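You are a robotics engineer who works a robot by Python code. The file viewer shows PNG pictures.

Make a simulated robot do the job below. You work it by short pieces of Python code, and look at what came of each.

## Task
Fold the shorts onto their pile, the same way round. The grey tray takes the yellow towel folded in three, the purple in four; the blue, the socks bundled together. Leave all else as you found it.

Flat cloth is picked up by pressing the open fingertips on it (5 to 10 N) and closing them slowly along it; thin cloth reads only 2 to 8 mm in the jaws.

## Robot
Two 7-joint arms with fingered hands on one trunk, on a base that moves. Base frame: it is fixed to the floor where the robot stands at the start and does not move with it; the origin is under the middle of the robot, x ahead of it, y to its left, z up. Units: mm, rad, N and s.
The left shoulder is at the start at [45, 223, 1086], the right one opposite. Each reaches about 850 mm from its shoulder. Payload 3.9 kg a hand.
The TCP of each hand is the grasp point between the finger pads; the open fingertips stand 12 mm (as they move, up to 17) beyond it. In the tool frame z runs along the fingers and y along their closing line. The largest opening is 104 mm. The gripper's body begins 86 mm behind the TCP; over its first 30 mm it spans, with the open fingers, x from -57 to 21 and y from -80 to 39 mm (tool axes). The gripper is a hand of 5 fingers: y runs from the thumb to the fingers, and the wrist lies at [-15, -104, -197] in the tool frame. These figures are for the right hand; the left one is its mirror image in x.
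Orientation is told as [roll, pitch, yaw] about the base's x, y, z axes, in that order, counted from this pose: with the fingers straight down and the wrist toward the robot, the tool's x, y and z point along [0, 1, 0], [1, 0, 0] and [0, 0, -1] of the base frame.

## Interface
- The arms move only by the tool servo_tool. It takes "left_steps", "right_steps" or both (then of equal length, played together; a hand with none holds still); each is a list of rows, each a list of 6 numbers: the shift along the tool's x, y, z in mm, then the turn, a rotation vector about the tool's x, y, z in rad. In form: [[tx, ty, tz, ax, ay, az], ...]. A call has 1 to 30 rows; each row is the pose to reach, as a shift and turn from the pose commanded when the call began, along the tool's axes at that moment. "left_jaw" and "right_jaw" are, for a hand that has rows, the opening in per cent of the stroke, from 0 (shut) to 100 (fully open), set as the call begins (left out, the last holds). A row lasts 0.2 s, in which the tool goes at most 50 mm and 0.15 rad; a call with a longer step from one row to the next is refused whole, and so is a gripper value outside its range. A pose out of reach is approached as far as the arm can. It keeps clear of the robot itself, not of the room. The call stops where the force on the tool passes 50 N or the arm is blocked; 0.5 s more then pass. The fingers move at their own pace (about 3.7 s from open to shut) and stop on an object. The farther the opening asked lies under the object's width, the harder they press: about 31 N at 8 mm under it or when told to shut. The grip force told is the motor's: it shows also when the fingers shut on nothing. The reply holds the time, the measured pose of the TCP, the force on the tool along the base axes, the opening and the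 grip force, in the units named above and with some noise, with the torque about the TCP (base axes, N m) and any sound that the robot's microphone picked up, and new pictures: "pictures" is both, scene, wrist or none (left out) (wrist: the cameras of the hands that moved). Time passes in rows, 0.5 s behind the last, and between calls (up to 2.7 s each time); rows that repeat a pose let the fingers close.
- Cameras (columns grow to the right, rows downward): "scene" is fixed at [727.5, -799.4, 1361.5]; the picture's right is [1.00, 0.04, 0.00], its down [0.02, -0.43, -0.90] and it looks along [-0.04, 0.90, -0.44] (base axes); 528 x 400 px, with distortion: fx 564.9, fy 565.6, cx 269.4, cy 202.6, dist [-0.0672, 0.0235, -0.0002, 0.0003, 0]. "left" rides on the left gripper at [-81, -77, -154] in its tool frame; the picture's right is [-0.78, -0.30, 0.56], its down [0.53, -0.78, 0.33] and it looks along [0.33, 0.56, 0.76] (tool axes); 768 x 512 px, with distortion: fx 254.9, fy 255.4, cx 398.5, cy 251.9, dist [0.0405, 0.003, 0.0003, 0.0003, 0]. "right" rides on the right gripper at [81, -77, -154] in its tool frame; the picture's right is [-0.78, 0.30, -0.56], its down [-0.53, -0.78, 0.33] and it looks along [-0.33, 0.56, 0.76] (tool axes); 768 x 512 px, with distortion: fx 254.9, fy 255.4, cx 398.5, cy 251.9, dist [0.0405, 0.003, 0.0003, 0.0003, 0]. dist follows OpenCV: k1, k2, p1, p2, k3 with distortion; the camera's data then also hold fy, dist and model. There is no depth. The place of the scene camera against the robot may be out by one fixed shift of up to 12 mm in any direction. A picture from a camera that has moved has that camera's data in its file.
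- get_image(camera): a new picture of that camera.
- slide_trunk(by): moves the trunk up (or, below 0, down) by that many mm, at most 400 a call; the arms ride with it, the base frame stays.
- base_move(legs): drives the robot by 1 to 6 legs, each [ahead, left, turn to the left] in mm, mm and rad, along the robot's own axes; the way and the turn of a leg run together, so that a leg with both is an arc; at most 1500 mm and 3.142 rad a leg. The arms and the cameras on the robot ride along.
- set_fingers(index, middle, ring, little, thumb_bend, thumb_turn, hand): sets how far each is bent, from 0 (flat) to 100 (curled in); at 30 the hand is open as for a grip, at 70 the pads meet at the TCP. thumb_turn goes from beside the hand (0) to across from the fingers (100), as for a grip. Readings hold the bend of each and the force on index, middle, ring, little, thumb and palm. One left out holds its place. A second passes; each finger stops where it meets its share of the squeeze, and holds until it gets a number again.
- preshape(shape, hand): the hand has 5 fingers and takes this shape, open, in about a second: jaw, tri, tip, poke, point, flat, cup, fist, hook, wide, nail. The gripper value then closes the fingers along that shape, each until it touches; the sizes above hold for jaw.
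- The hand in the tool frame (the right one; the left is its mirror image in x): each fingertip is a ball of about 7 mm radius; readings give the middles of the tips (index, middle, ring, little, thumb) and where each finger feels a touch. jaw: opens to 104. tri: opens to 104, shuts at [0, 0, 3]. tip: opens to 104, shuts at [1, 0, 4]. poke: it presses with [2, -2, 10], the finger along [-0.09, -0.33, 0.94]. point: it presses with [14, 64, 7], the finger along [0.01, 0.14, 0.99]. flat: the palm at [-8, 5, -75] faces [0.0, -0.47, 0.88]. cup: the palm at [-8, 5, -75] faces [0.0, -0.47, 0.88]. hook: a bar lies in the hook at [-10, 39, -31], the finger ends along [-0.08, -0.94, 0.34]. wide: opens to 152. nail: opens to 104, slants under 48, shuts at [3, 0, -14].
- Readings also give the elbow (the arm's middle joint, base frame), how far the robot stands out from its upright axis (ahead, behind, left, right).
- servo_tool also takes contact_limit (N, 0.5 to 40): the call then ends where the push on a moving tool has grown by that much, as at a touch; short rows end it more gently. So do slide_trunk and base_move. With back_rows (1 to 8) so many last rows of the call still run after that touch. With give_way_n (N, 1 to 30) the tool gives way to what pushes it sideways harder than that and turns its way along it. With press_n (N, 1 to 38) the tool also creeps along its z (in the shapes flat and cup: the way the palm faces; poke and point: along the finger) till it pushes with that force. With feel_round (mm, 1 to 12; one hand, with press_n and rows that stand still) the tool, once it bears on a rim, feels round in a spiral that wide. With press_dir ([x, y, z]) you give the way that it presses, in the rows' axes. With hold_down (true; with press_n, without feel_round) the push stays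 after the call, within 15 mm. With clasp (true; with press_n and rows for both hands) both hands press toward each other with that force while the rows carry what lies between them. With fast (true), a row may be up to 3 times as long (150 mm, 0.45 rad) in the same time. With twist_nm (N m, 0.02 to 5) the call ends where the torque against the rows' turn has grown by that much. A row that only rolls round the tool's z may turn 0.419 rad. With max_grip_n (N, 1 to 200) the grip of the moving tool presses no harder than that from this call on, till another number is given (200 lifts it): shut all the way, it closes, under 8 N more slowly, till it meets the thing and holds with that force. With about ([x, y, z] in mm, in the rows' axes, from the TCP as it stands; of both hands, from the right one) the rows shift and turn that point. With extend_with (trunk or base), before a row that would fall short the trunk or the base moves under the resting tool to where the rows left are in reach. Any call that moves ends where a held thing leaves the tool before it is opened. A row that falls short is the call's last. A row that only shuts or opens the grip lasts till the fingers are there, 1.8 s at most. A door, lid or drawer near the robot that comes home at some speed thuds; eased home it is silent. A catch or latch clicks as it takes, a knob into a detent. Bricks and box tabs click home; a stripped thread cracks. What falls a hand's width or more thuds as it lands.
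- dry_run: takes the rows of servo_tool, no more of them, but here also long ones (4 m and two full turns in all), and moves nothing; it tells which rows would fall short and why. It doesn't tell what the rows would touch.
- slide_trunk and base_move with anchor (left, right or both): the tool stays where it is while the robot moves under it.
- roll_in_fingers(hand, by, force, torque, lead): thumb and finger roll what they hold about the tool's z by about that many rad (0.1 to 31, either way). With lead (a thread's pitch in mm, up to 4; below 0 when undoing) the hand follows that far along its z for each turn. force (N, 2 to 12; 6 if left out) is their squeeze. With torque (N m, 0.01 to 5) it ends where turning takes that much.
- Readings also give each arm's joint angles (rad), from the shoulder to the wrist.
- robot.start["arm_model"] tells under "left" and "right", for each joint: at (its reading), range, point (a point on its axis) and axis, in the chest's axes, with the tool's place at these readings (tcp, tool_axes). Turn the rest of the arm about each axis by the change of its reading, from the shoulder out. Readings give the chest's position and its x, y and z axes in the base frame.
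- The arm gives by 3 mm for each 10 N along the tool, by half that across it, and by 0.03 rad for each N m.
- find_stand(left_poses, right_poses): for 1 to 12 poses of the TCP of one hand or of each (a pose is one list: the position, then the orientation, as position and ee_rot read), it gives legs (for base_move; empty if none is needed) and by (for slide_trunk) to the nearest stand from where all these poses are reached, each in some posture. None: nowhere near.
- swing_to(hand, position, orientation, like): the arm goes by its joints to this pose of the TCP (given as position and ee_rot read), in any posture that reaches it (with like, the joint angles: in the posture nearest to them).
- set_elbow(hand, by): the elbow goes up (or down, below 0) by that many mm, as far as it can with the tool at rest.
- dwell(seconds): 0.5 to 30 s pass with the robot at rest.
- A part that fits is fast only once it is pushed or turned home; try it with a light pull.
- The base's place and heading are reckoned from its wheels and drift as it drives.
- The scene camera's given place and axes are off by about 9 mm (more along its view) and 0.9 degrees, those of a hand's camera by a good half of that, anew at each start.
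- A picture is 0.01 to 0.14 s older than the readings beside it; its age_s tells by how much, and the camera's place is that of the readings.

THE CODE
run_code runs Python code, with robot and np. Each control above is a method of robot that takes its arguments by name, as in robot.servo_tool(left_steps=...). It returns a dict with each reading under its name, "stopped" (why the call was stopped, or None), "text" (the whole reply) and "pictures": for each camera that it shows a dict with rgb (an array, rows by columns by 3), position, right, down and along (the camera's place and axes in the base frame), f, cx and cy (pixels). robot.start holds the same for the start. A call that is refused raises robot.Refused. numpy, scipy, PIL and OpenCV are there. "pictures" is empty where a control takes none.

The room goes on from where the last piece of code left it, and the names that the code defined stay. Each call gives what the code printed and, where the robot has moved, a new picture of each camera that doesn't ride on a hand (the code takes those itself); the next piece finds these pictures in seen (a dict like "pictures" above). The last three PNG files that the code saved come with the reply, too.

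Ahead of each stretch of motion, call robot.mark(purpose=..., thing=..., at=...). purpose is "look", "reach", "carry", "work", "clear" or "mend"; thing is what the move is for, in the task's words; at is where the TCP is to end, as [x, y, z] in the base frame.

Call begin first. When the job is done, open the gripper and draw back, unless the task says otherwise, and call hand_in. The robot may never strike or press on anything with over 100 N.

Request:
begin()

```text
The code runs in /workdir/runs/start0.
time_s: 0.0
left_position: [412.9, 142.4, 821.7]
left_ee_rot: [0.0, 0.002, 0.0]
left_wrist_force: [0.0, 0.0, 0.0]
left_moment: [0.0, 0.0, 0.0]
left_finger_gap: 103.7
left_gripper_force: 0.0
left_shape: jaw
left_bend: [30.0, 30.0, 30.0, 30.0, 30.0, 97.0]
left_finger forces: [0.1, 0.0, 0.0, 0.1, 0.0, 0.0]
left_fingertips: [[-5.4, 57.3, 3.0], [11.0, 59.3, 4.0], [28.5, 60.2, -0.7], [42.9, 57.7, -18.9], [-1.0, -59.4, 2.3]]
left_joint angles: [0.894, 0.731, -0.956, 2.36, 0.513, -1.765, 1.168]
left_elbow: [231.0, 430.0, 911.0]
right_position: [471.7, -161.2, 865.8]
right_ee_rot: [0.0, 0.002, 0.0]
right_wrist_force: [0.0, 0.0, 0.0]
right_moment: [0.0, 0.0, 0.0]
right_finger_gap: 103.7
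right_gripper_force: 0.1
right_shape: jaw
right_bend: [30.0, 30.0, 30.0, 30.0, 30.0, 97.0]
right_finger forces: [0.1, 0.1, 0.0, 0.0, 0.1, 0.0]
right_fingertips: [[5.3, 58.4, 3.1], [-10.3, 59.0, 3.9], [-27.5, 58.5, -0.3], [-42.5, 57.4, -19.2], [-0.3, -58.4, 1.7]]
right_joint angles: [1.094, 0.759, -0.942, 2.189, 0.703, -1.693, 1.084]
right_elbow: [257.0, -437.0, 955.0]
trunk travel left (down, up): [-207.0, 185.0]
robot x, y, heading: [0.8, -0.1, -0.001]
stands out: [550.0, 410.0, 510.0, 510.0]
chest position: [6.9, -0.1, 1090.1]
chest axes: [[0.9923, 0.0, -0.1239], [0.0, 1.0, 0.0001], [0.1239, -0.0001, 0.9923]]
at 0 s; pictures: scene
```

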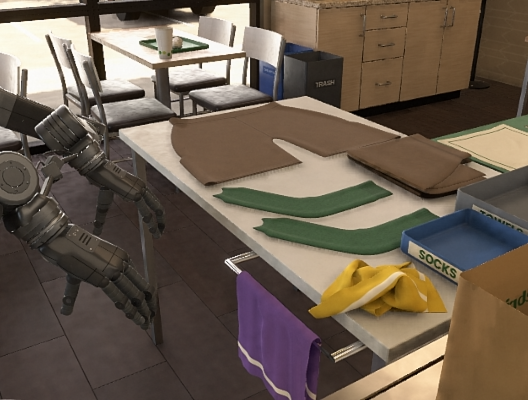

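```python
from PIL import Image
import json
print(robot.start.keys())
for k,v in robot.start.items():
    if k not in('pictures','text'): print(k, v)
def save(p,name,scale=1):
    im=Image.fromarray(p['rgb'])
    if scale!=1: im=im.resize((int(im.width*scale),int(im.height*scale)),Image.LANCZOS)
    im.save(name)
P={}
for c in ['scene','left','right']:
    r=robot.get_image(camera=c)
    print(r.keys())
    p=r['pictures'][c]
    P[c]=p
    print({k:v for k,v in p.items() if k!='rgb'})
save(P['scene'],'s0.png',3);save(P['left'],'l0.png',2);save(P['right'],'r0.png',2)
```

```text
dict_keys(['stopped', 'text', 'time_s', 'left_position', 'left_ee_rot', 'left_wrist_force', 'left_moment', 'left_finger_gap', 'left_gripper_force', 'left_shape', 'left_bend', 'left_finger forces', 'left_fingertips', 'left_joint angles', 'left_elbow', 'right_position', 'right_ee_rot', 'right_wrist_force', 'right_moment', 'right_finger_gap', 'right_gripper_force', 'right_shape', 'right_bend', 'right_finger forces', 'right_fingertips', 'right_joint angles', 'right_elbow', 'trunk travel left (down, up)', 'robot x, y, heading', 'stands out', 'chest position', 'chest axes', 'pictures', 'arm_model'])
stopped None
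time_s 0.0
left_position [412.9, 142.4, 821.7]
left_ee_rot [0.0, 0.002, 0.0]
left_wrist_force [0.0, 0.0, 0.0]
left_moment [0.0, 0.0, 0.0]
left_finger_gap 103.7
left_gripper_force 0.0
left_shape jaw
left_bend [30.0, 30.0, 30.0, 30.0, 30.0, 97.0]
left_finger forces [0.1, 0.0, 0.0, 0.1, 0.0, 0.0]
left_fingertips [[-5.4, 57.3, 3.0], [11.0, 59.3, 4.0], [28.5, 60.2, -0.7], [42.9, 57.7, -18.9], [-1.0, -59.4, 2.3]]
left_joint angles [0.894, 0.731, -0.956, 2.36, 0.513, -1.765, 1.168]
left_elbow [231.0, 430.0, 911.0]
right_position [471.7, -161.2, 865.8]
right_ee_rot [0.0, 0.002, 0.0]
right_wrist_force [0.0, 0.0, 0.0]
right_moment [0.0, 0.0, 0.0]
right_finger_gap 103.7
right_gripper_force 0.1
right_shape jaw
right_bend [30.0, 30.0, 30.0, 30.0, 30.0, 97.0]
right_finger forces [0.1, 0.1, 0.0, 0.0, 0.1, 0.0]
right_fingertips [[5.3, 58.4, 3.1], [-10.3, 59.0, 3.9], [-27.5, 58.5, -0.3], [-42.5, 57.4, -19.2], [-0.3, -58.4, 1.7]]
right_joint angles [1.094, 0.759, -0.942, 2.189, 0.703, -1.693, 1.084]
right_elbow [257.0, -437.0, 955.0]
trunk travel left (down, up) [-207.0, 185.0]
robot x, y, heading [0.8, -0.1, -0.001]
stands out [550.0, 410.0, 510.0, 510.0]
chest position [6.9, -0.1, 1090.1]
chest axes [[0.9923, 0.0, -0.1239], [0.0, 1.0, 0.0001], [0.1239, -0.0001, 0.9923]]
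arm_model {'left': {'at': [0.89274, 0.73077, -0.95714, 2.35969, 0.51365, -1.76523, 1.16797], 'range': [[-1.15192, 2.96706], [-0.40143, 2.56563], [-2.56563, 2.56563], [0.03491, 2.51327], [-2.86234, 2.86234], [-2.00713, 2.00713], [-3.00197, 3.00197]], 'point': [[38.6, 153.6, 0.5], [38.6, 223.1, 0.5], [95.6, 288.7, -45.4], [244.5, 429.6, -150.2], [277.5, 343.0, -115.9], [306.7, 157.4, -32.3], [345.1, 157.5, -71.8]], 'axis': [[0.0, -1.0, 0.0001], [0.6263, 0.0, 0.7796], [-0.5805, -0.6674, 0.4664], [-0.2124, -0.4289, -0.878], [-0.142, 0.9026, -0.4065], [-0.66, -0.3924, -0.6407], [-0.6964, -0.0004, 0.7176]], 'slides': [False, False, False, False, False, False, False], 'tcp': [434.9, 142.5, -215.0], 'tool_axes': [[-0.0006, 1.0, 0.0], [0.9922, 0.0006, 0.1243], [0.1243, 0.0001, -0.9922]]}, 'right': {'at': [1.09397, 0.76009, -0.9423, 2.18934, 0.70354, -1.69227, 1.08455], 'range': [[-1.15192, 2.96706], [-0.40143, 2.56563], [-2.56563, 2.56563], [0.03491, 2.51327], [-2.86234, 2.86234], [-2.00713, 2.00713], [-3.00197, 3.00197]], 'point': [[38.6, -153.5, 0.5], [38.6, -223.0, 0.5], [101.9, -290.7, -32.1], [265.0, -437.0, -102.8], [308.4, -356.5, -65.4], [359.7, -176.1, 18.9], [398.0, -176.1, -20.6]], 'axis': [[0.0, -1.0, 0.0001], [-0.4579, -0.0001, -0.889], [0.6444, -0.689, -0.3318], [0.0103, -0.426, 0.9046], [0.2493, 0.8772, 0.4103], [0.6344, -0.468, 0.6152], [0.6961, -0.0002, -0.7179]], 'slides': [False, False, False, False, False, False, False], 'tcp': [487.8, -161.1, -163.9], 'tool_axes': [[0.0007, 1.0, 0.0004], [0.9923, -0.0007, 0.1239], [0.1239, 0.0003, -0.9923]]}}
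dict_keys(['stopped', 'text', 'taken', 'pictures'])
{'position': array([ 727.5, -799.4, 1361.5]), 'right': array([0.9992, 0.0411, 0.    ]), 'down': array([ 0.0179, -0.435 , -0.9002]), 'along': array([-0.037 ,  0.8995, -0.4354]), 'f': 564.9, 'cx': 269.4, 'cy': 202.6, 'fy': 565.6, 'dist': array([-0.0672,  0.0235, -0.0002,  0.0003,  0.    ]), 'model': 'radial', 'age_s': 0.049}
dict_keys(['stopped', 'text', 'taken', 'pictures'])
{'position': array([335.5,  60.6, 975.2]), 'right': array([-0.2967, -0.7767, -0.5558]), 'down': array([-0.7778,  0.5342, -0.3314]), 'along': array([ 0.5542,  0.3339, -0.7625]), 'f': 254.9, 'cx': 398.5, 'cy': 251.9, 'fy': 255.4, 'dist': array([0.0405, 0.003 , 0.0003, 0.0003, 0.    ]), 'model': 'radial', 'age_s': 0.029}
dict_keys(['stopped', 'text', 'taken', 'pictures'])
{'position': array([ 394.4,  -79.8, 1019.8]), 'right': array([ 0.2964, -0.776 ,  0.5569]), 'down': array([-0.7779, -0.5343, -0.3305]), 'along': array([ 0.554 , -0.3353, -0.762 ]), 'f': 254.9, 'cx': 398.5, 'cy': 251.9, 'fy': 255.4, 'dist': array([0.0405, 0.003 , 0.0003, 0.0003, 0.    ]), 'model': 'radial', 'age_s': 0.018}
at 0 s; pictures: s0.png, l0.png, r0.png
```

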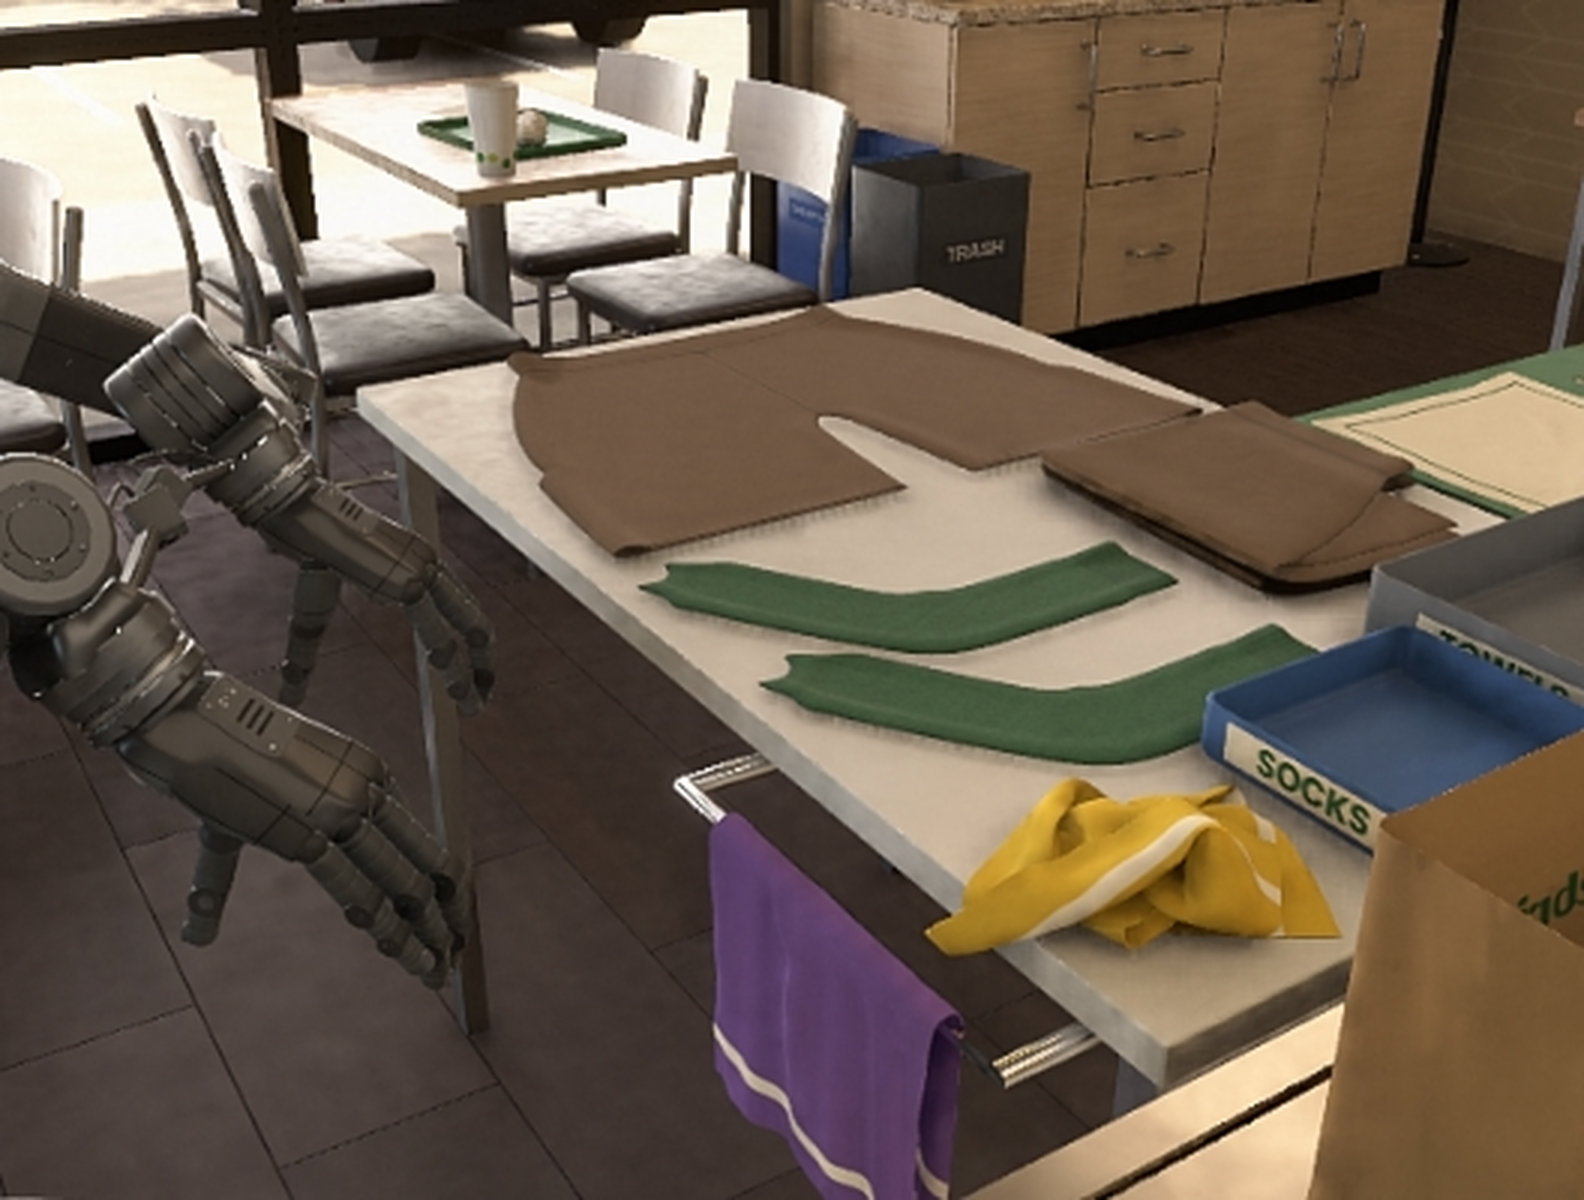

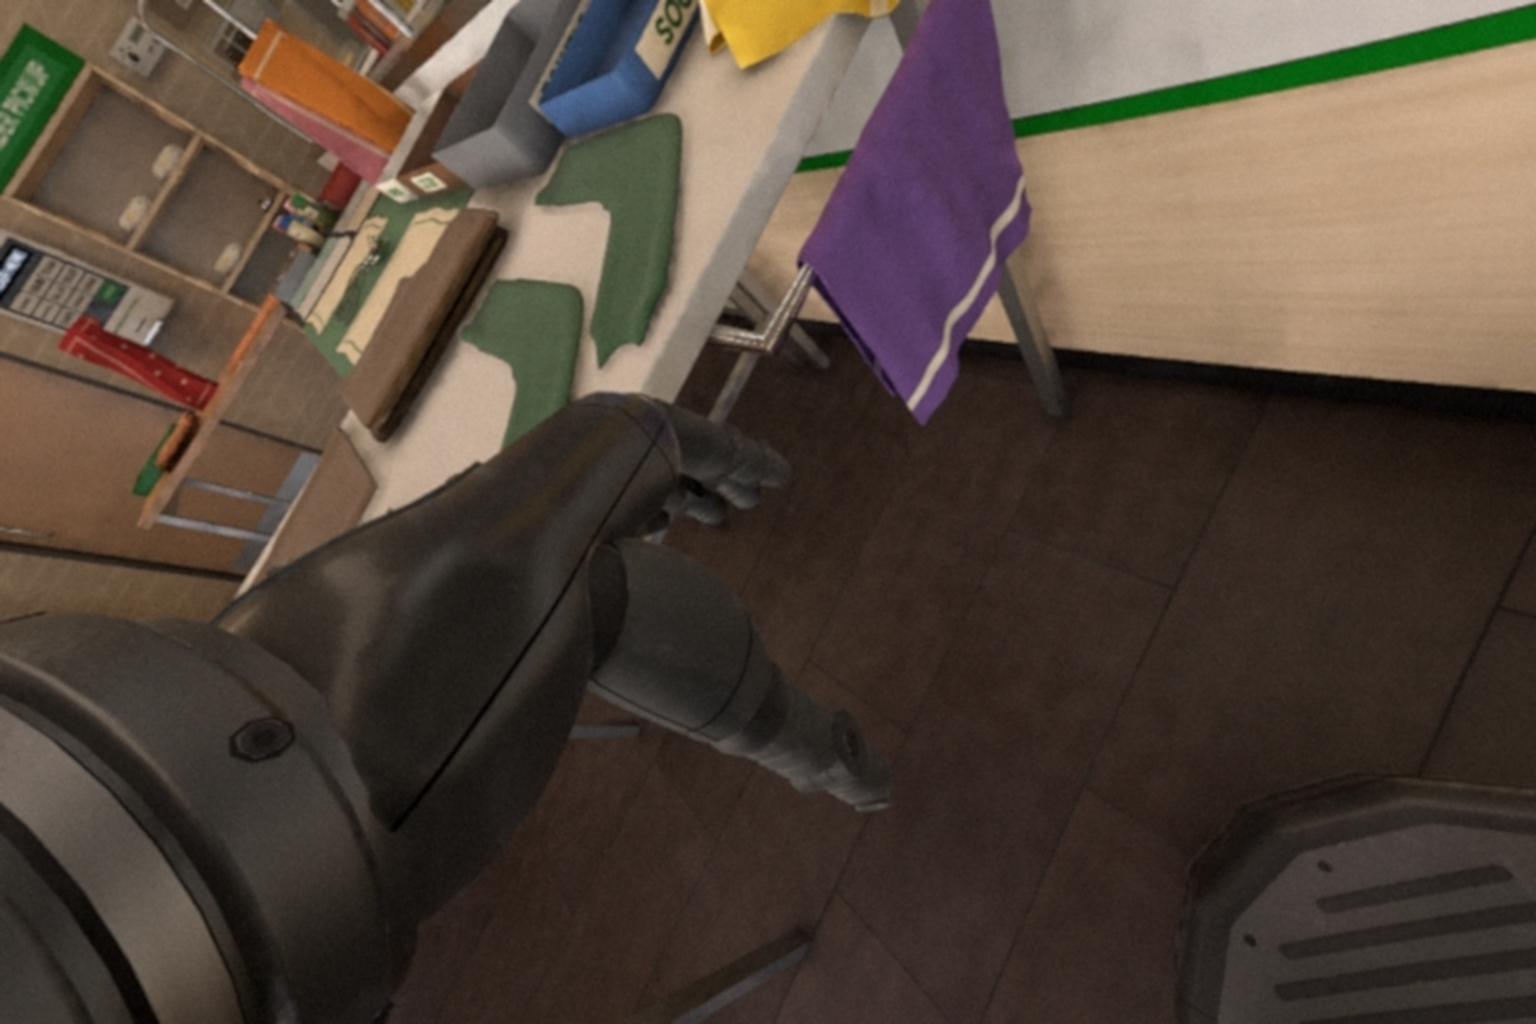

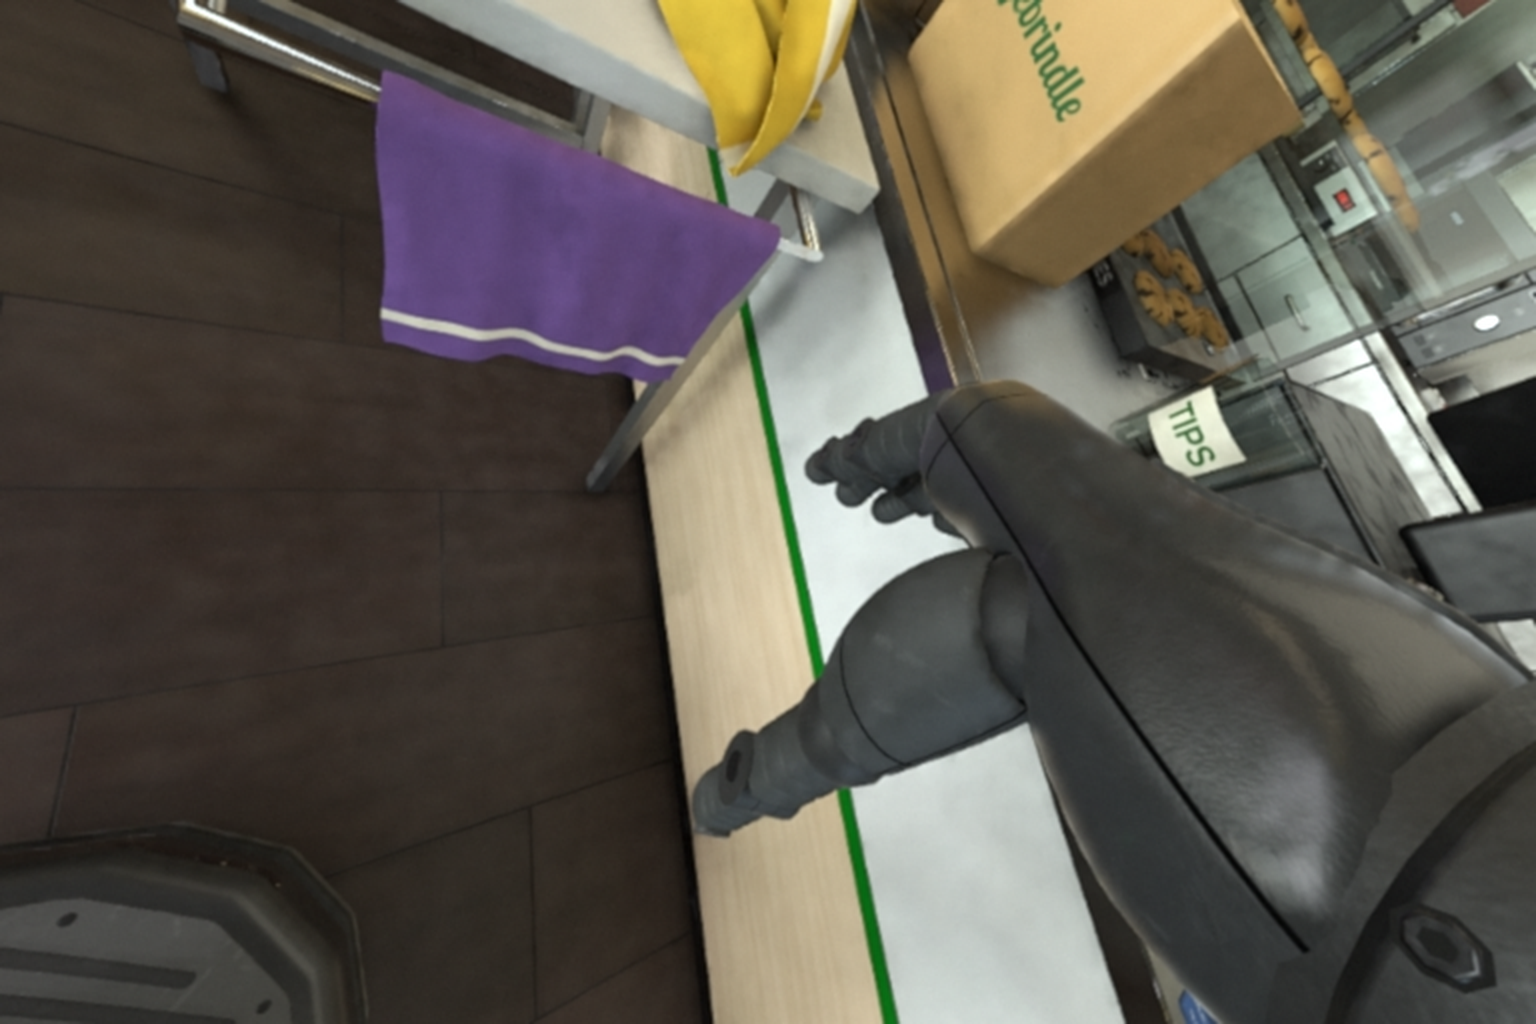

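```python
import cv2
from scipy.spatial.transform import Rotation as Rot
np.set_printoptions(precision=3,suppress=True,linewidth=160)
def Kof(p): return np.array([[p['f'],0,p['cx']],[0,p['fy'],p['cy']],[0,0,1.]])
def Rof(p): return np.array([p['right'],p['down'],p['along']],float)
def ray(p,uv,s=1):
    u=np.array([[[(uv[0]+.5)/s-.5,(uv[1]+.5)/s-.5]]],float)
    n=cv2.undistortPointsIter(u,Kof(p),np.array(p['dist'],float),None,None,(3,50,1e-9))[0,0]
    d=Rof(p).T@np.array([n[0],n[1],1]); return np.array(p['position'],float),d/np.linalg.norm(d)
def onz(p,uv,z,s=1):
    o,d=ray(p,uv,s); return o+d*(z-o[2])/d[2]
def proj(p,X,s=1):
    X=np.atleast_2d(np.array(X,float)); c=(X-p['position'])@Rof(p).T
    x=c[:,0]/c[:,2];y=c[:,1]/c[:,2];k1,k2,p1,p2,k3=p['dist'];r2=x*x+y*y
    f=1+k1*r2+k2*r2*r2
    xd=x*f+2*p1*x*y+p2*(r2+2*x*x); yd=y*f+p1*(r2+2*y*y)+2*p2*x*y
    uv=np.stack([p['f']*xd+p['cx'],p['fy']*yd+p['cy']],1)
    uv[c[:,2]<=1]=-9999
    return (uv+.5)*s-.5
def tri(*obs):
    A=np.zeros((3,3));b=np.zeros(3);rs=[]
    for p,uv,s in obs:
        o,d=ray(p,uv,s);M=np.eye(3)-np.outer(d,d);A+=M;b+=M@o;rs.append((o,M))
    X=np.linalg.solve(A,b);return X,[round(float(np.linalg.norm(M@(X-o))),1) for o,M in rs]
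S,L,R=P['scene'],P['left'],P['right']
print('corner',tri((S,(1166,1047),3),(R,(879,187),2)))
print('rail far',tri((S,(679,785),3),(R,(187,8),2),(L,(765,343),2)))
print('rail near',tri((S,(1003,1078),3),(R,(818,256),2)))
print('purple top far',tri((S,(728,812),3),(R,(384,72),2),(L,(802,261),2)))
print('purple top near',tri((S,(958,1020),3),(R,(779,230),2)))
print('yellow tip',tri((S,(926,933),3),(R,(737,174),2)))
print('sock tip',tri((S,(760,684),3),(L,(601,367),2)))
print('sock cuff',tri((S,(1272,625),3),(L,(536,203),2)))
print('sock2 cuff',tri((S,(1113,543),3),(L,(462,337),2)))
print('pile',tri((S,(1042,465),3),(L,(378,430),2)))
print('blue',tri((S,(1208,695),3),(L,(660,85),2)))
print('grey',tri((S,(1374,567),3),(L,(436,155),2)),tri((S,(1374,567),3),(L,(490,128),2)))
```

```text
corner (array([ 876.933, -139.096,  806.847]), [1.2, 1.2])
rail far (array([600.862, 135.882, 777.957]), [3.9, 5.5, 7.1])
rail near (array([ 798.45 , -126.101,  771.06 ]), [0.7, 0.7])
purple top far (array([635.907,  91.445, 783.456]), [6.2, 4.4, 9.4])
purple top near (array([776.739, -89.017, 777.77 ]), [0.4, 0.4])
yellow tip (array([759.541, -44.694, 799.375]), [1.7, 1.7])
sock tip (array([651.412, 235.725, 805.402]), [3.2, 3.2])
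sock cuff (array([1018.222,  310.149,  808.954]), [8.2, 8.2])
sock2 cuff (array([920.322, 453.869, 808.421]), [9.0, 9.0])
pile (array([874.544, 590.617, 822.007]), [9.2, 9.2])
blue (array([932.793, 124.414, 831.412]), [25.9, 25.9])
grey (array([1098.447,  361.164,  861.225]), [16.9, 16.9]) (array([1082.764,  300.298,  862.796]), [6.5, 6.5])
at 0 s; pictures: none, as the robot has not moved
```

```python
ZT=803
c0=onz(S,(1166,1047),ZT,3);c1=onz(S,(357,389),ZT,3);c2=onz(S,(918,288),ZT,3)
print(c0,c1,c2,np.linalg.norm(c1-c0),np.linalg.norm(c2-c1))
e=(c1-c0)/np.linalg.norm(c1-c0); print(np.arctan2(e[1],e[0])-np.pi/2, np.arctan2(*(c2-c1)[[1,0]]))
print(onz(S,(1345,955),ZT,3))
```

```text
[ 877.243 -136.263  803.   ] [187.525 859.953 803.   ] [ 777.928 1277.396  803.   ] 1211.6756780375456 723.072399464907
0.6055641262167164 0.6154407812623212
[984.312 -58.94  803.   ]
at 0 s; pictures: none, as the robot has not moved
```

```python
from PIL import ImageDraw
TH=0.608
O=np.array([877.,-137.,0])
EU=np.array([np.cos(TH),np.sin(TH),0]);EV=np.array([-np.sin(TH),np.cos(TH),0]);EZ=np.array([0,0,1.])
RT=np.stack([EU,EV,EZ],1)
def B(u,v=None,z=None):
    t=np.array(u,float) if v is None else np.array([u,v,z],float)
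    return O+t@RT.T
def T(X): return (np.array(X,float)-O)@RT
def top(p,z=ZT,ur=(-150,800),vr=(-100,1300),sc=1.2,grid=100,name=None):
    W=int((vr[1]-vr[0])*sc);H=int((ur[1]-ur[0])*sc)
    vv,uu=np.meshgrid(vr[1]-np.arange(W)/sc,ur[1]-np.arange(H)/sc)
    X=B(np.stack([uu.ravel(),vv.ravel(),np.full(uu.size,z)],1))
    uv=proj(p,X).reshape(H,W,2).astype(np.float32)
    im=cv2.remap(p['rgb'],uv[...,0],uv[...,1],cv2.INTER_CUBIC)
    im=Image.fromarray(im);d=ImageDraw.Draw(im,'RGBA')
    if grid:
        for u in range(int(np.ceil(ur[0]/grid))*grid,int(ur[1])+1,grid):
            y=(ur[1]-u)*sc;d.line([(0,y),(W,y)],fill=(0,255,255,70));d.text((2,y-11),'u%d'%u,fill=(0,255,255,255))
        for v in range(int(np.ceil(vr[0]/grid))*grid,int(vr[1])+1,grid):
            x=(vr[1]-v)*sc;d.line([(x,0),(x,H)],fill=(0,255,255,70));d.text((x+2,H-12),'v%d'%v,fill=(0,255,255,255))
    if name: im.save(name)
    return im
top(S,name='t0.png')
im=Image.fromarray(S['rgb']).crop((330,115,528,230)).resize((198*8,115*8),Image.BICUBIC);im.save('c0.png')
print('robot',T([0,0,0]))
```

```text
robot [-641.577  613.415    0.   ]
at 0 s; pictures: t0.png, c0.png
```

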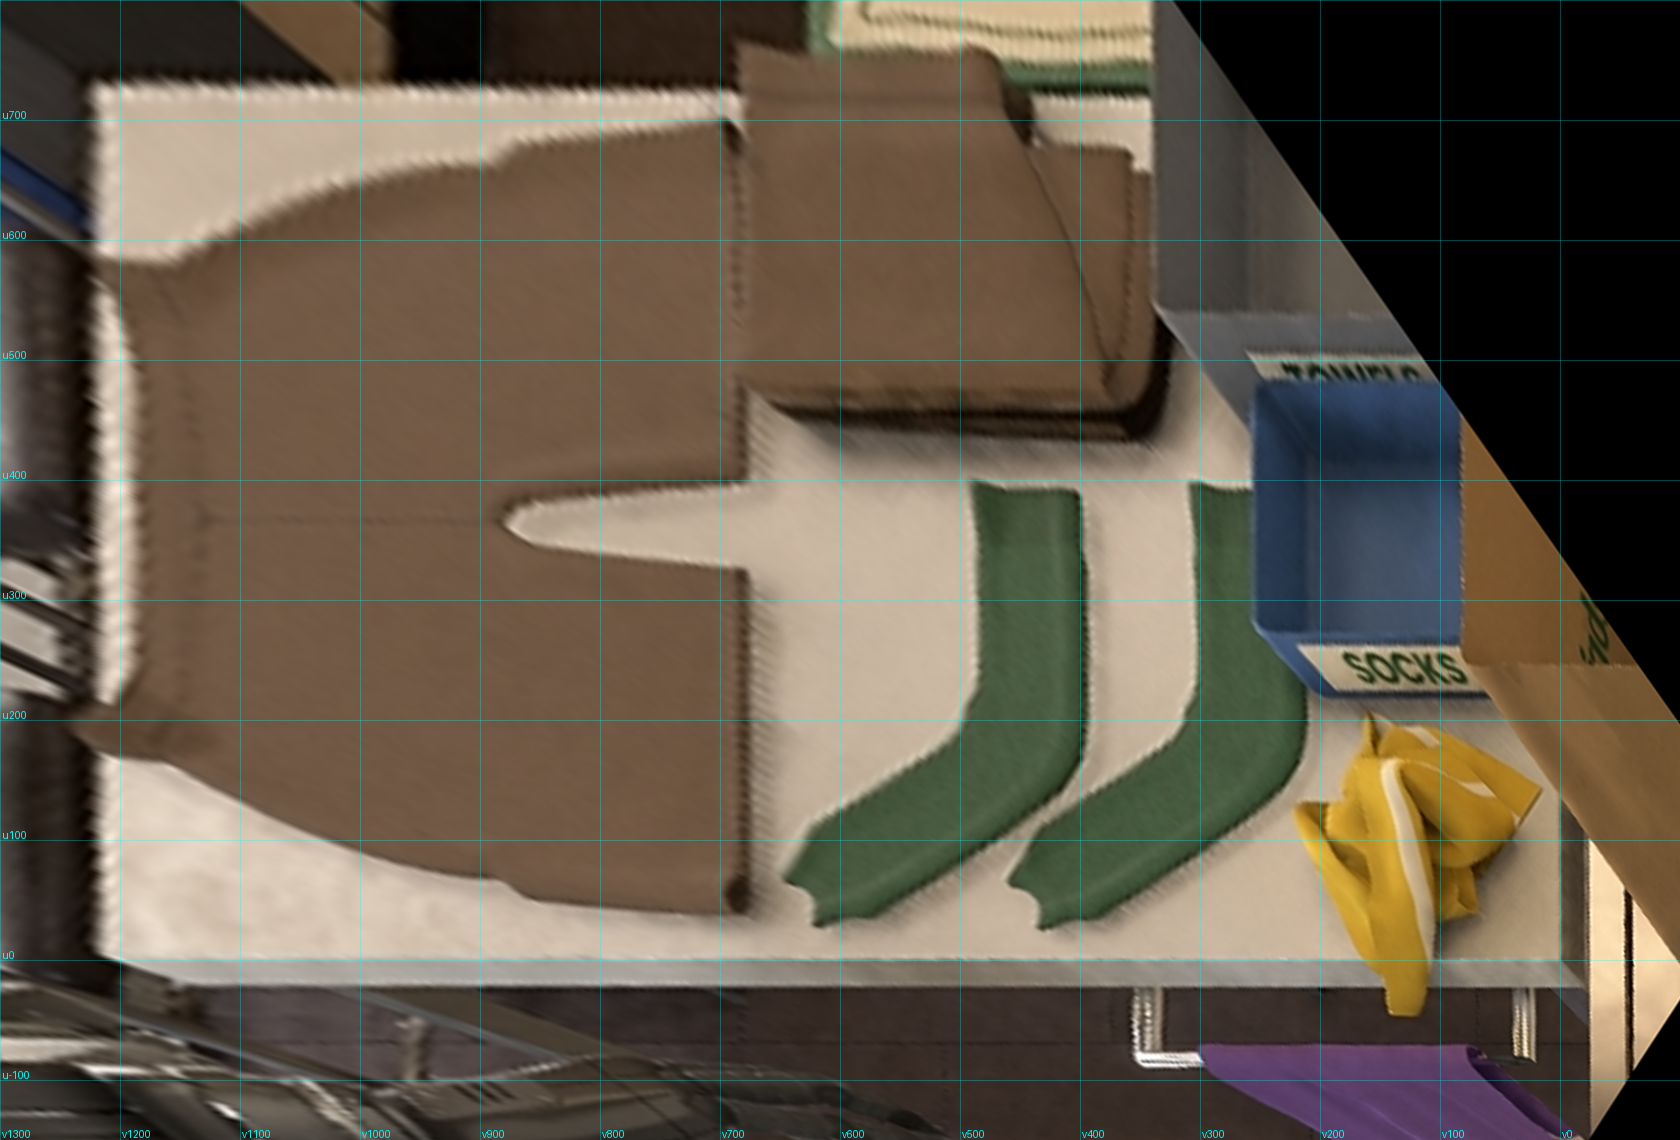

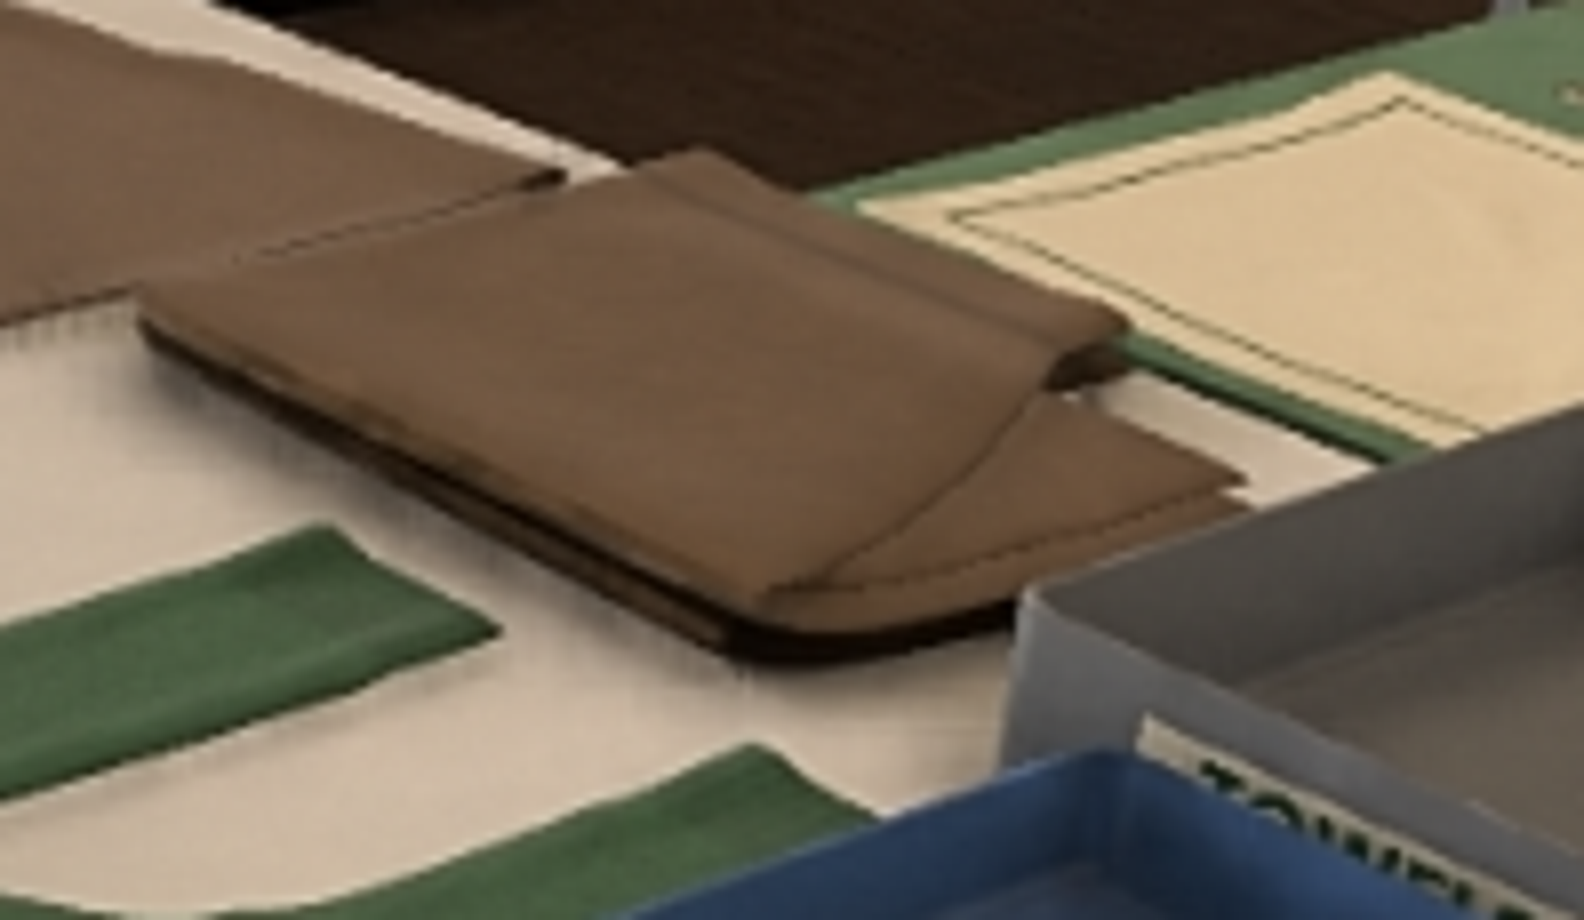

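```python
print('bolt',tri((L,(1325,865),2),(R,(263,1006),2)),tri((L,(1250,940),2),(R,(68,918),2)))
for z in (150,200,250,300):
    print(z,[onz(R,q,z,2).round() for q in [(180,825),(290,845),(355,910),(0,850)]],[onz(L,q,z,2).round() for q in [(1185,880),(1245,803),(1365,775),(1535,780)]])
print('counter foot',[T(onz(R,q,0,2)).round() for q in [(640,450),(660,600),(705,1000)]],[T(onz(L,q,0,2)).round() for q in [(1070,355),(1530,392)]])
print('leg',T(onz(R,(595,490),0,2)),T(onz(L,(1058,415),0,2)),T(onz(S,(478,1030),0,3)))
for z in (850,900,950):
    print('counter edge',z,[T(onz(S,q,z,3)).round() for q in [(965,1198),(1343,1003)]],[T(onz(R,q,z,2)).round() for q in [(880,190),(945,385),(1060,800)]])
print('bag top',T(tri((S,(1385,822),3),(R,(1236,5),2))[0]),tri((S,(1385,822),3),(R,(1236,5),2))[1])
for z in (900,950):
    print('bag bottom',z,[T(onz(R,q,z,2)).round() for q in [(910,55),(975,250),(1060,285)]])
print('purple bottom',T(tri((S,(716,1065),3),(R,(383,340),2),(L,(925,422),2))[0]))
print('rail',T([600.862, 135.882, 777.957]),T([798.45 , -126.101,  771.06 ]),T([635.907,  91.445, 783.456]),T([776.739, -89.017, 777.77 ]))
import inspect
print([m for m in dir(robot) if not m.startswith('_')])
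```

```text
bolt (array([257.691, -30.419, 513.982]), [70.6, 70.6]) (array([   4.194,  183.917, -621.078]), [9.6, 9.6])
150 [array([265.,  46., 150.]), array([269., -46., 150.]), array([ 231., -138.,  150.]), array([227., 135., 150.])] [array([213., 146., 150.]), array([260.,  49., 150.]), array([256., -56., 150.]), array([ 225., -153.,  150.])]
200 [array([273.,  39., 200.]), array([276., -47., 200.]), array([ 241., -135.,  200.]), array([236., 123., 200.])] [array([220., 141., 200.]), array([264.,  50., 200.]), array([261., -49., 200.]), array([ 232., -140.,  200.])]
250 [array([280.,  31., 250.]), array([283., -49., 250.]), array([ 250., -131.,  250.]), array([246., 111., 250.])] [array([227., 136., 250.]), array([269.,  51., 250.]), array([266., -42., 250.]), array([ 239., -127.,  250.])]
300 [array([287.,  24., 300.]), array([290., -51., 300.]), array([ 259., -128.,  300.]), array([256.,  98., 300.])] [array([235., 131., 300.]), array([274.,  51., 300.]), array([271., -35., 300.]), array([ 245., -114.,  300.])]
counter foot [array([119., -68.,   0.]), array([-216.,  -69.,    0.]), array([-872.,  -66.,    0.])] [array([ 54., -80.,   0.]), array([-466., -102.,    0.])]
leg [22.863 35.865  0.   ] [20.859 44.781  0.   ] [  32.858 1136.016    0.   ]
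counter edge 850 [array([-174.,  -62.,  850.]), array([ 50., -61., 850.])] [array([-75.,  63., 850.]), array([-226.,   56.,  850.]), array([-457.,   70.,  850.])]
counter edge 900 [array([-206., -101.,  900.]), array([  -4., -100.,  900.])] [array([-160.,  139.,  900.]), array([-266.,  134.,  900.]), array([-430.,  145.,  900.])]
counter edge 950 [array([-238., -140.,  950.]), array([ -58., -139.,  950.])] [array([-245.,  216.,  950.]), array([-307.,  213.,  950.]), array([-402.,  219.,  950.])]
bag top [ -23.822 -118.408 1012.889] [3.8, 3.8]
bag bottom 900 [array([-24.,  68., 900.]), array([-171.,   67.,  900.]), array([-167.,  -29.,  900.])]
bag bottom 950 [array([-166.,  174.,  950.]), array([-251.,  174.,  950.]), array([-249.,  118.,  950.])]
purple bottom [-78.094 334.614 580.688]
rail [-70.774 381.717 777.957] [-58.247  53.816 771.06 ] [-67.393 325.225 783.456] [-54.884  96.656 777.77 ]
['Refused', 'start']
at 0 s; pictures: none, as the robot has not moved
```

```python
for x in (700,760,800,850,900,950):
    r=robot.find_stand(left_poses=[[x,223,812,0,0,0]])
    print(x,r['text'])
print(r.keys())
for x in (300,350,400,450):
    r=robot.dry_run(left_steps=[[80,x,10,0,0,0]])
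    print(413+x,r['text'])
```

```text
700 legs: []
by: -100.0
760 legs: [[75.0, 0.0, 0.0]]
by: -100.0
800 legs: [[150.0, 0.0, 0.0]]
by: 0.0
850 legs: [[150.0, 0.0, 0.0]]
by: -100.0
900 legs: [[225.0, 0.0, 0.0]]
by: -100.0
950 legs: [[300.0, 0.0, 0.0]]
by: 0.0
dict_keys(['stopped', 'text', 'legs', 'by', 'pictures'])
713 every row is in reach
left fingertips at the last pose, as now bent (base frame): [[770.0, 217.0, 810.0], [771.0, 234.0, 809.0], [772.0, 251.0, 813.0], [769.0, 266.0, 832.0], [653.0, 223.0, 811.0]]
763 every row is in reach
left fingertips at the last pose, as now bent (base frame): [[820.0, 217.0, 810.0], [821.0, 234.0, 809.0], [822.0, 251.0, 813.0], [819.0, 266.0, 832.0], [703.0, 223.0, 811.0]]
813 left hand would fall short: row 1 (row 1: the arm is stretched; short by 36.0 mm and 0.0 rad; the last pose is in reach with the trunk moved by -200.0 mm; with extend_with the robot looks for a place from which the rows are in reach)
left fingertips at the last pose, as now bent (base frame): [[870.0, 217.0, 810.0], [871.0, 234.0, 809.0], [872.0, 251.0, 813.0], [869.0, 266.0, 832.0], [753.0, 223.0, 811.0]]
863 left hand would fall short: row 1 (row 1: the arm is stretched; short by 87.0 mm and 0.0 rad; no clear posture reaches the last pose from here; it does with the base 100.0 mm ahead and 0.0 to the left and the trunk moved by -150.0; with extend_with the robot looks for a place from which the rows are in reach)
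left fingertips at the last pose, as now bent (base frame): [[920.0, 217.0, 810.0], [921.0, 234.0, 809.0], [922.0, 251.0, 813.0], [919.0, 266.0, 832.0], [803.0, 223.0, 811.0]]
at 0 s; pictures: scene
```

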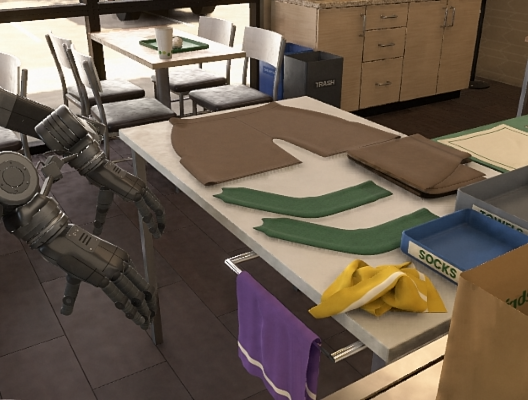

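```python
for n,q,z in [('chairL seat',(62,440),450),('chairL leg',(83,478),0),('chair2 seat near',(325,385),450),('chair2 seat r',(525,345),450),('chair2 leg',(322,478),0),('chair3',(655,325),450),('cab',(1060,345),0),('leg',(535,578),0)]:
    print(n,T(onz(S,q,z,3)).round(),onz(S,q,z,3).round())
AM=robot.start['arm_model']
def fk(side,q):
    m=AM[side];Rm=np.eye(3);t=np.zeros(3);pts=[]
    for i in range(7):
        a=np.array(m['axis'][i]);p=np.array(m['point'][i])
        pts.append(Rm@p+t)
        Ri=Rot.from_rotvec(a/np.linalg.norm(a)*(q[i]-m['at'][i])).as_matrix()
        t=Rm@(p-Ri@p)+t;Rm=Rm@Ri
    return Rm@np.array(m['tcp'])+t,Rm@np.array(m['tool_axes']).T,np.array(pts)
m=AM['left'];Rt=np.array(m['tool_axes']).T
for p in m['point']: print((np.array(p)-m['tcp'])@Rt)
print((np.array(m['axis'])@Rt))
for by in (-100,):
    print(robot.find_stand(left_poses=[[*B(560,1150,812),0,0,TH]],right_poses=[[*B(660,720,812),0,0,TH]])['text'])
```

```text
chairL seat [-157. 2283.  450.] [-556. 1647.  450.]
chairL leg [   4. 3349.    0.] [-1032.  2614.     0.]
chair2 seat near [ 283. 2319.  450.] [-215. 1929.  450.]
chair2 seat r [ 667. 2345.  450.] [  85. 2169.  450.]
chair2 leg [ 458. 3054.    0.] [-492. 2632.    0.]
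chair3 [ 927. 2329.  450.] [ 307. 2304.  450.]
cab [2476. 2943.    0.] [1228. 3692.    0.]
leg [ 639. 2314.    0.] [  80. 2127.    0.]
[  11.338 -366.416 -263.078]
[  80.838 -366.374 -263.071]
[ 146.404 -315.484 -210.437]
[ 287.214 -180.688  -87.933]
[ 200.594 -143.734 -117.872]
[  14.977 -104.481 -197.209]
[  15.054  -71.291 -153.244]
[[-1.    -0.001 -0.   ]
 [-0.     0.718 -0.696]
 [-0.667 -0.518 -0.535]
 [-0.429 -0.32   0.845]
 [ 0.903 -0.191  0.386]
 [-0.392 -0.735  0.554]
 [ 0.    -0.602 -0.799]]
legs: [[375.0, 1125.0, 0.0], [0.0, 0.0, 0.262]]
by: 0.0
at 0 s; pictures: scene
```

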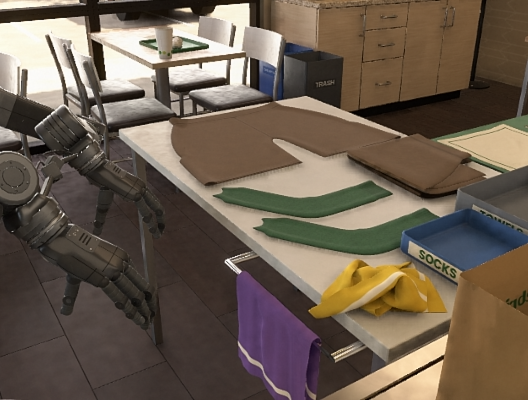

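```python
a=top(L,z=200,ur=(-900,200),vr=(0,1300),sc=0.7);b=top(R,z=200,ur=(-900,200),vr=(0,1300),sc=0.7)
def hcat(ims,name,gain=None):
    W=sum(i.width for i in ims);H=max(i.height for i in ims);o=Image.new('RGB',(W,H));x=0
    for i in ims:o.paste(i,(x,0));x+=i.width
    if gain:o=Image.fromarray((255*(np.asarray(o)/255.)**gain).astype(np.uint8))
    o.save(name)
hcat([a,b],'t1.png',0.6)
im=Image.fromarray(L['rgb']).crop((150,0,390,260)).resize((240*5,260*5),Image.BICUBIC).rotate(60,expand=True);im.save('c1.png')
```

```text
at 0 s; pictures: t1.png, c1.png
```

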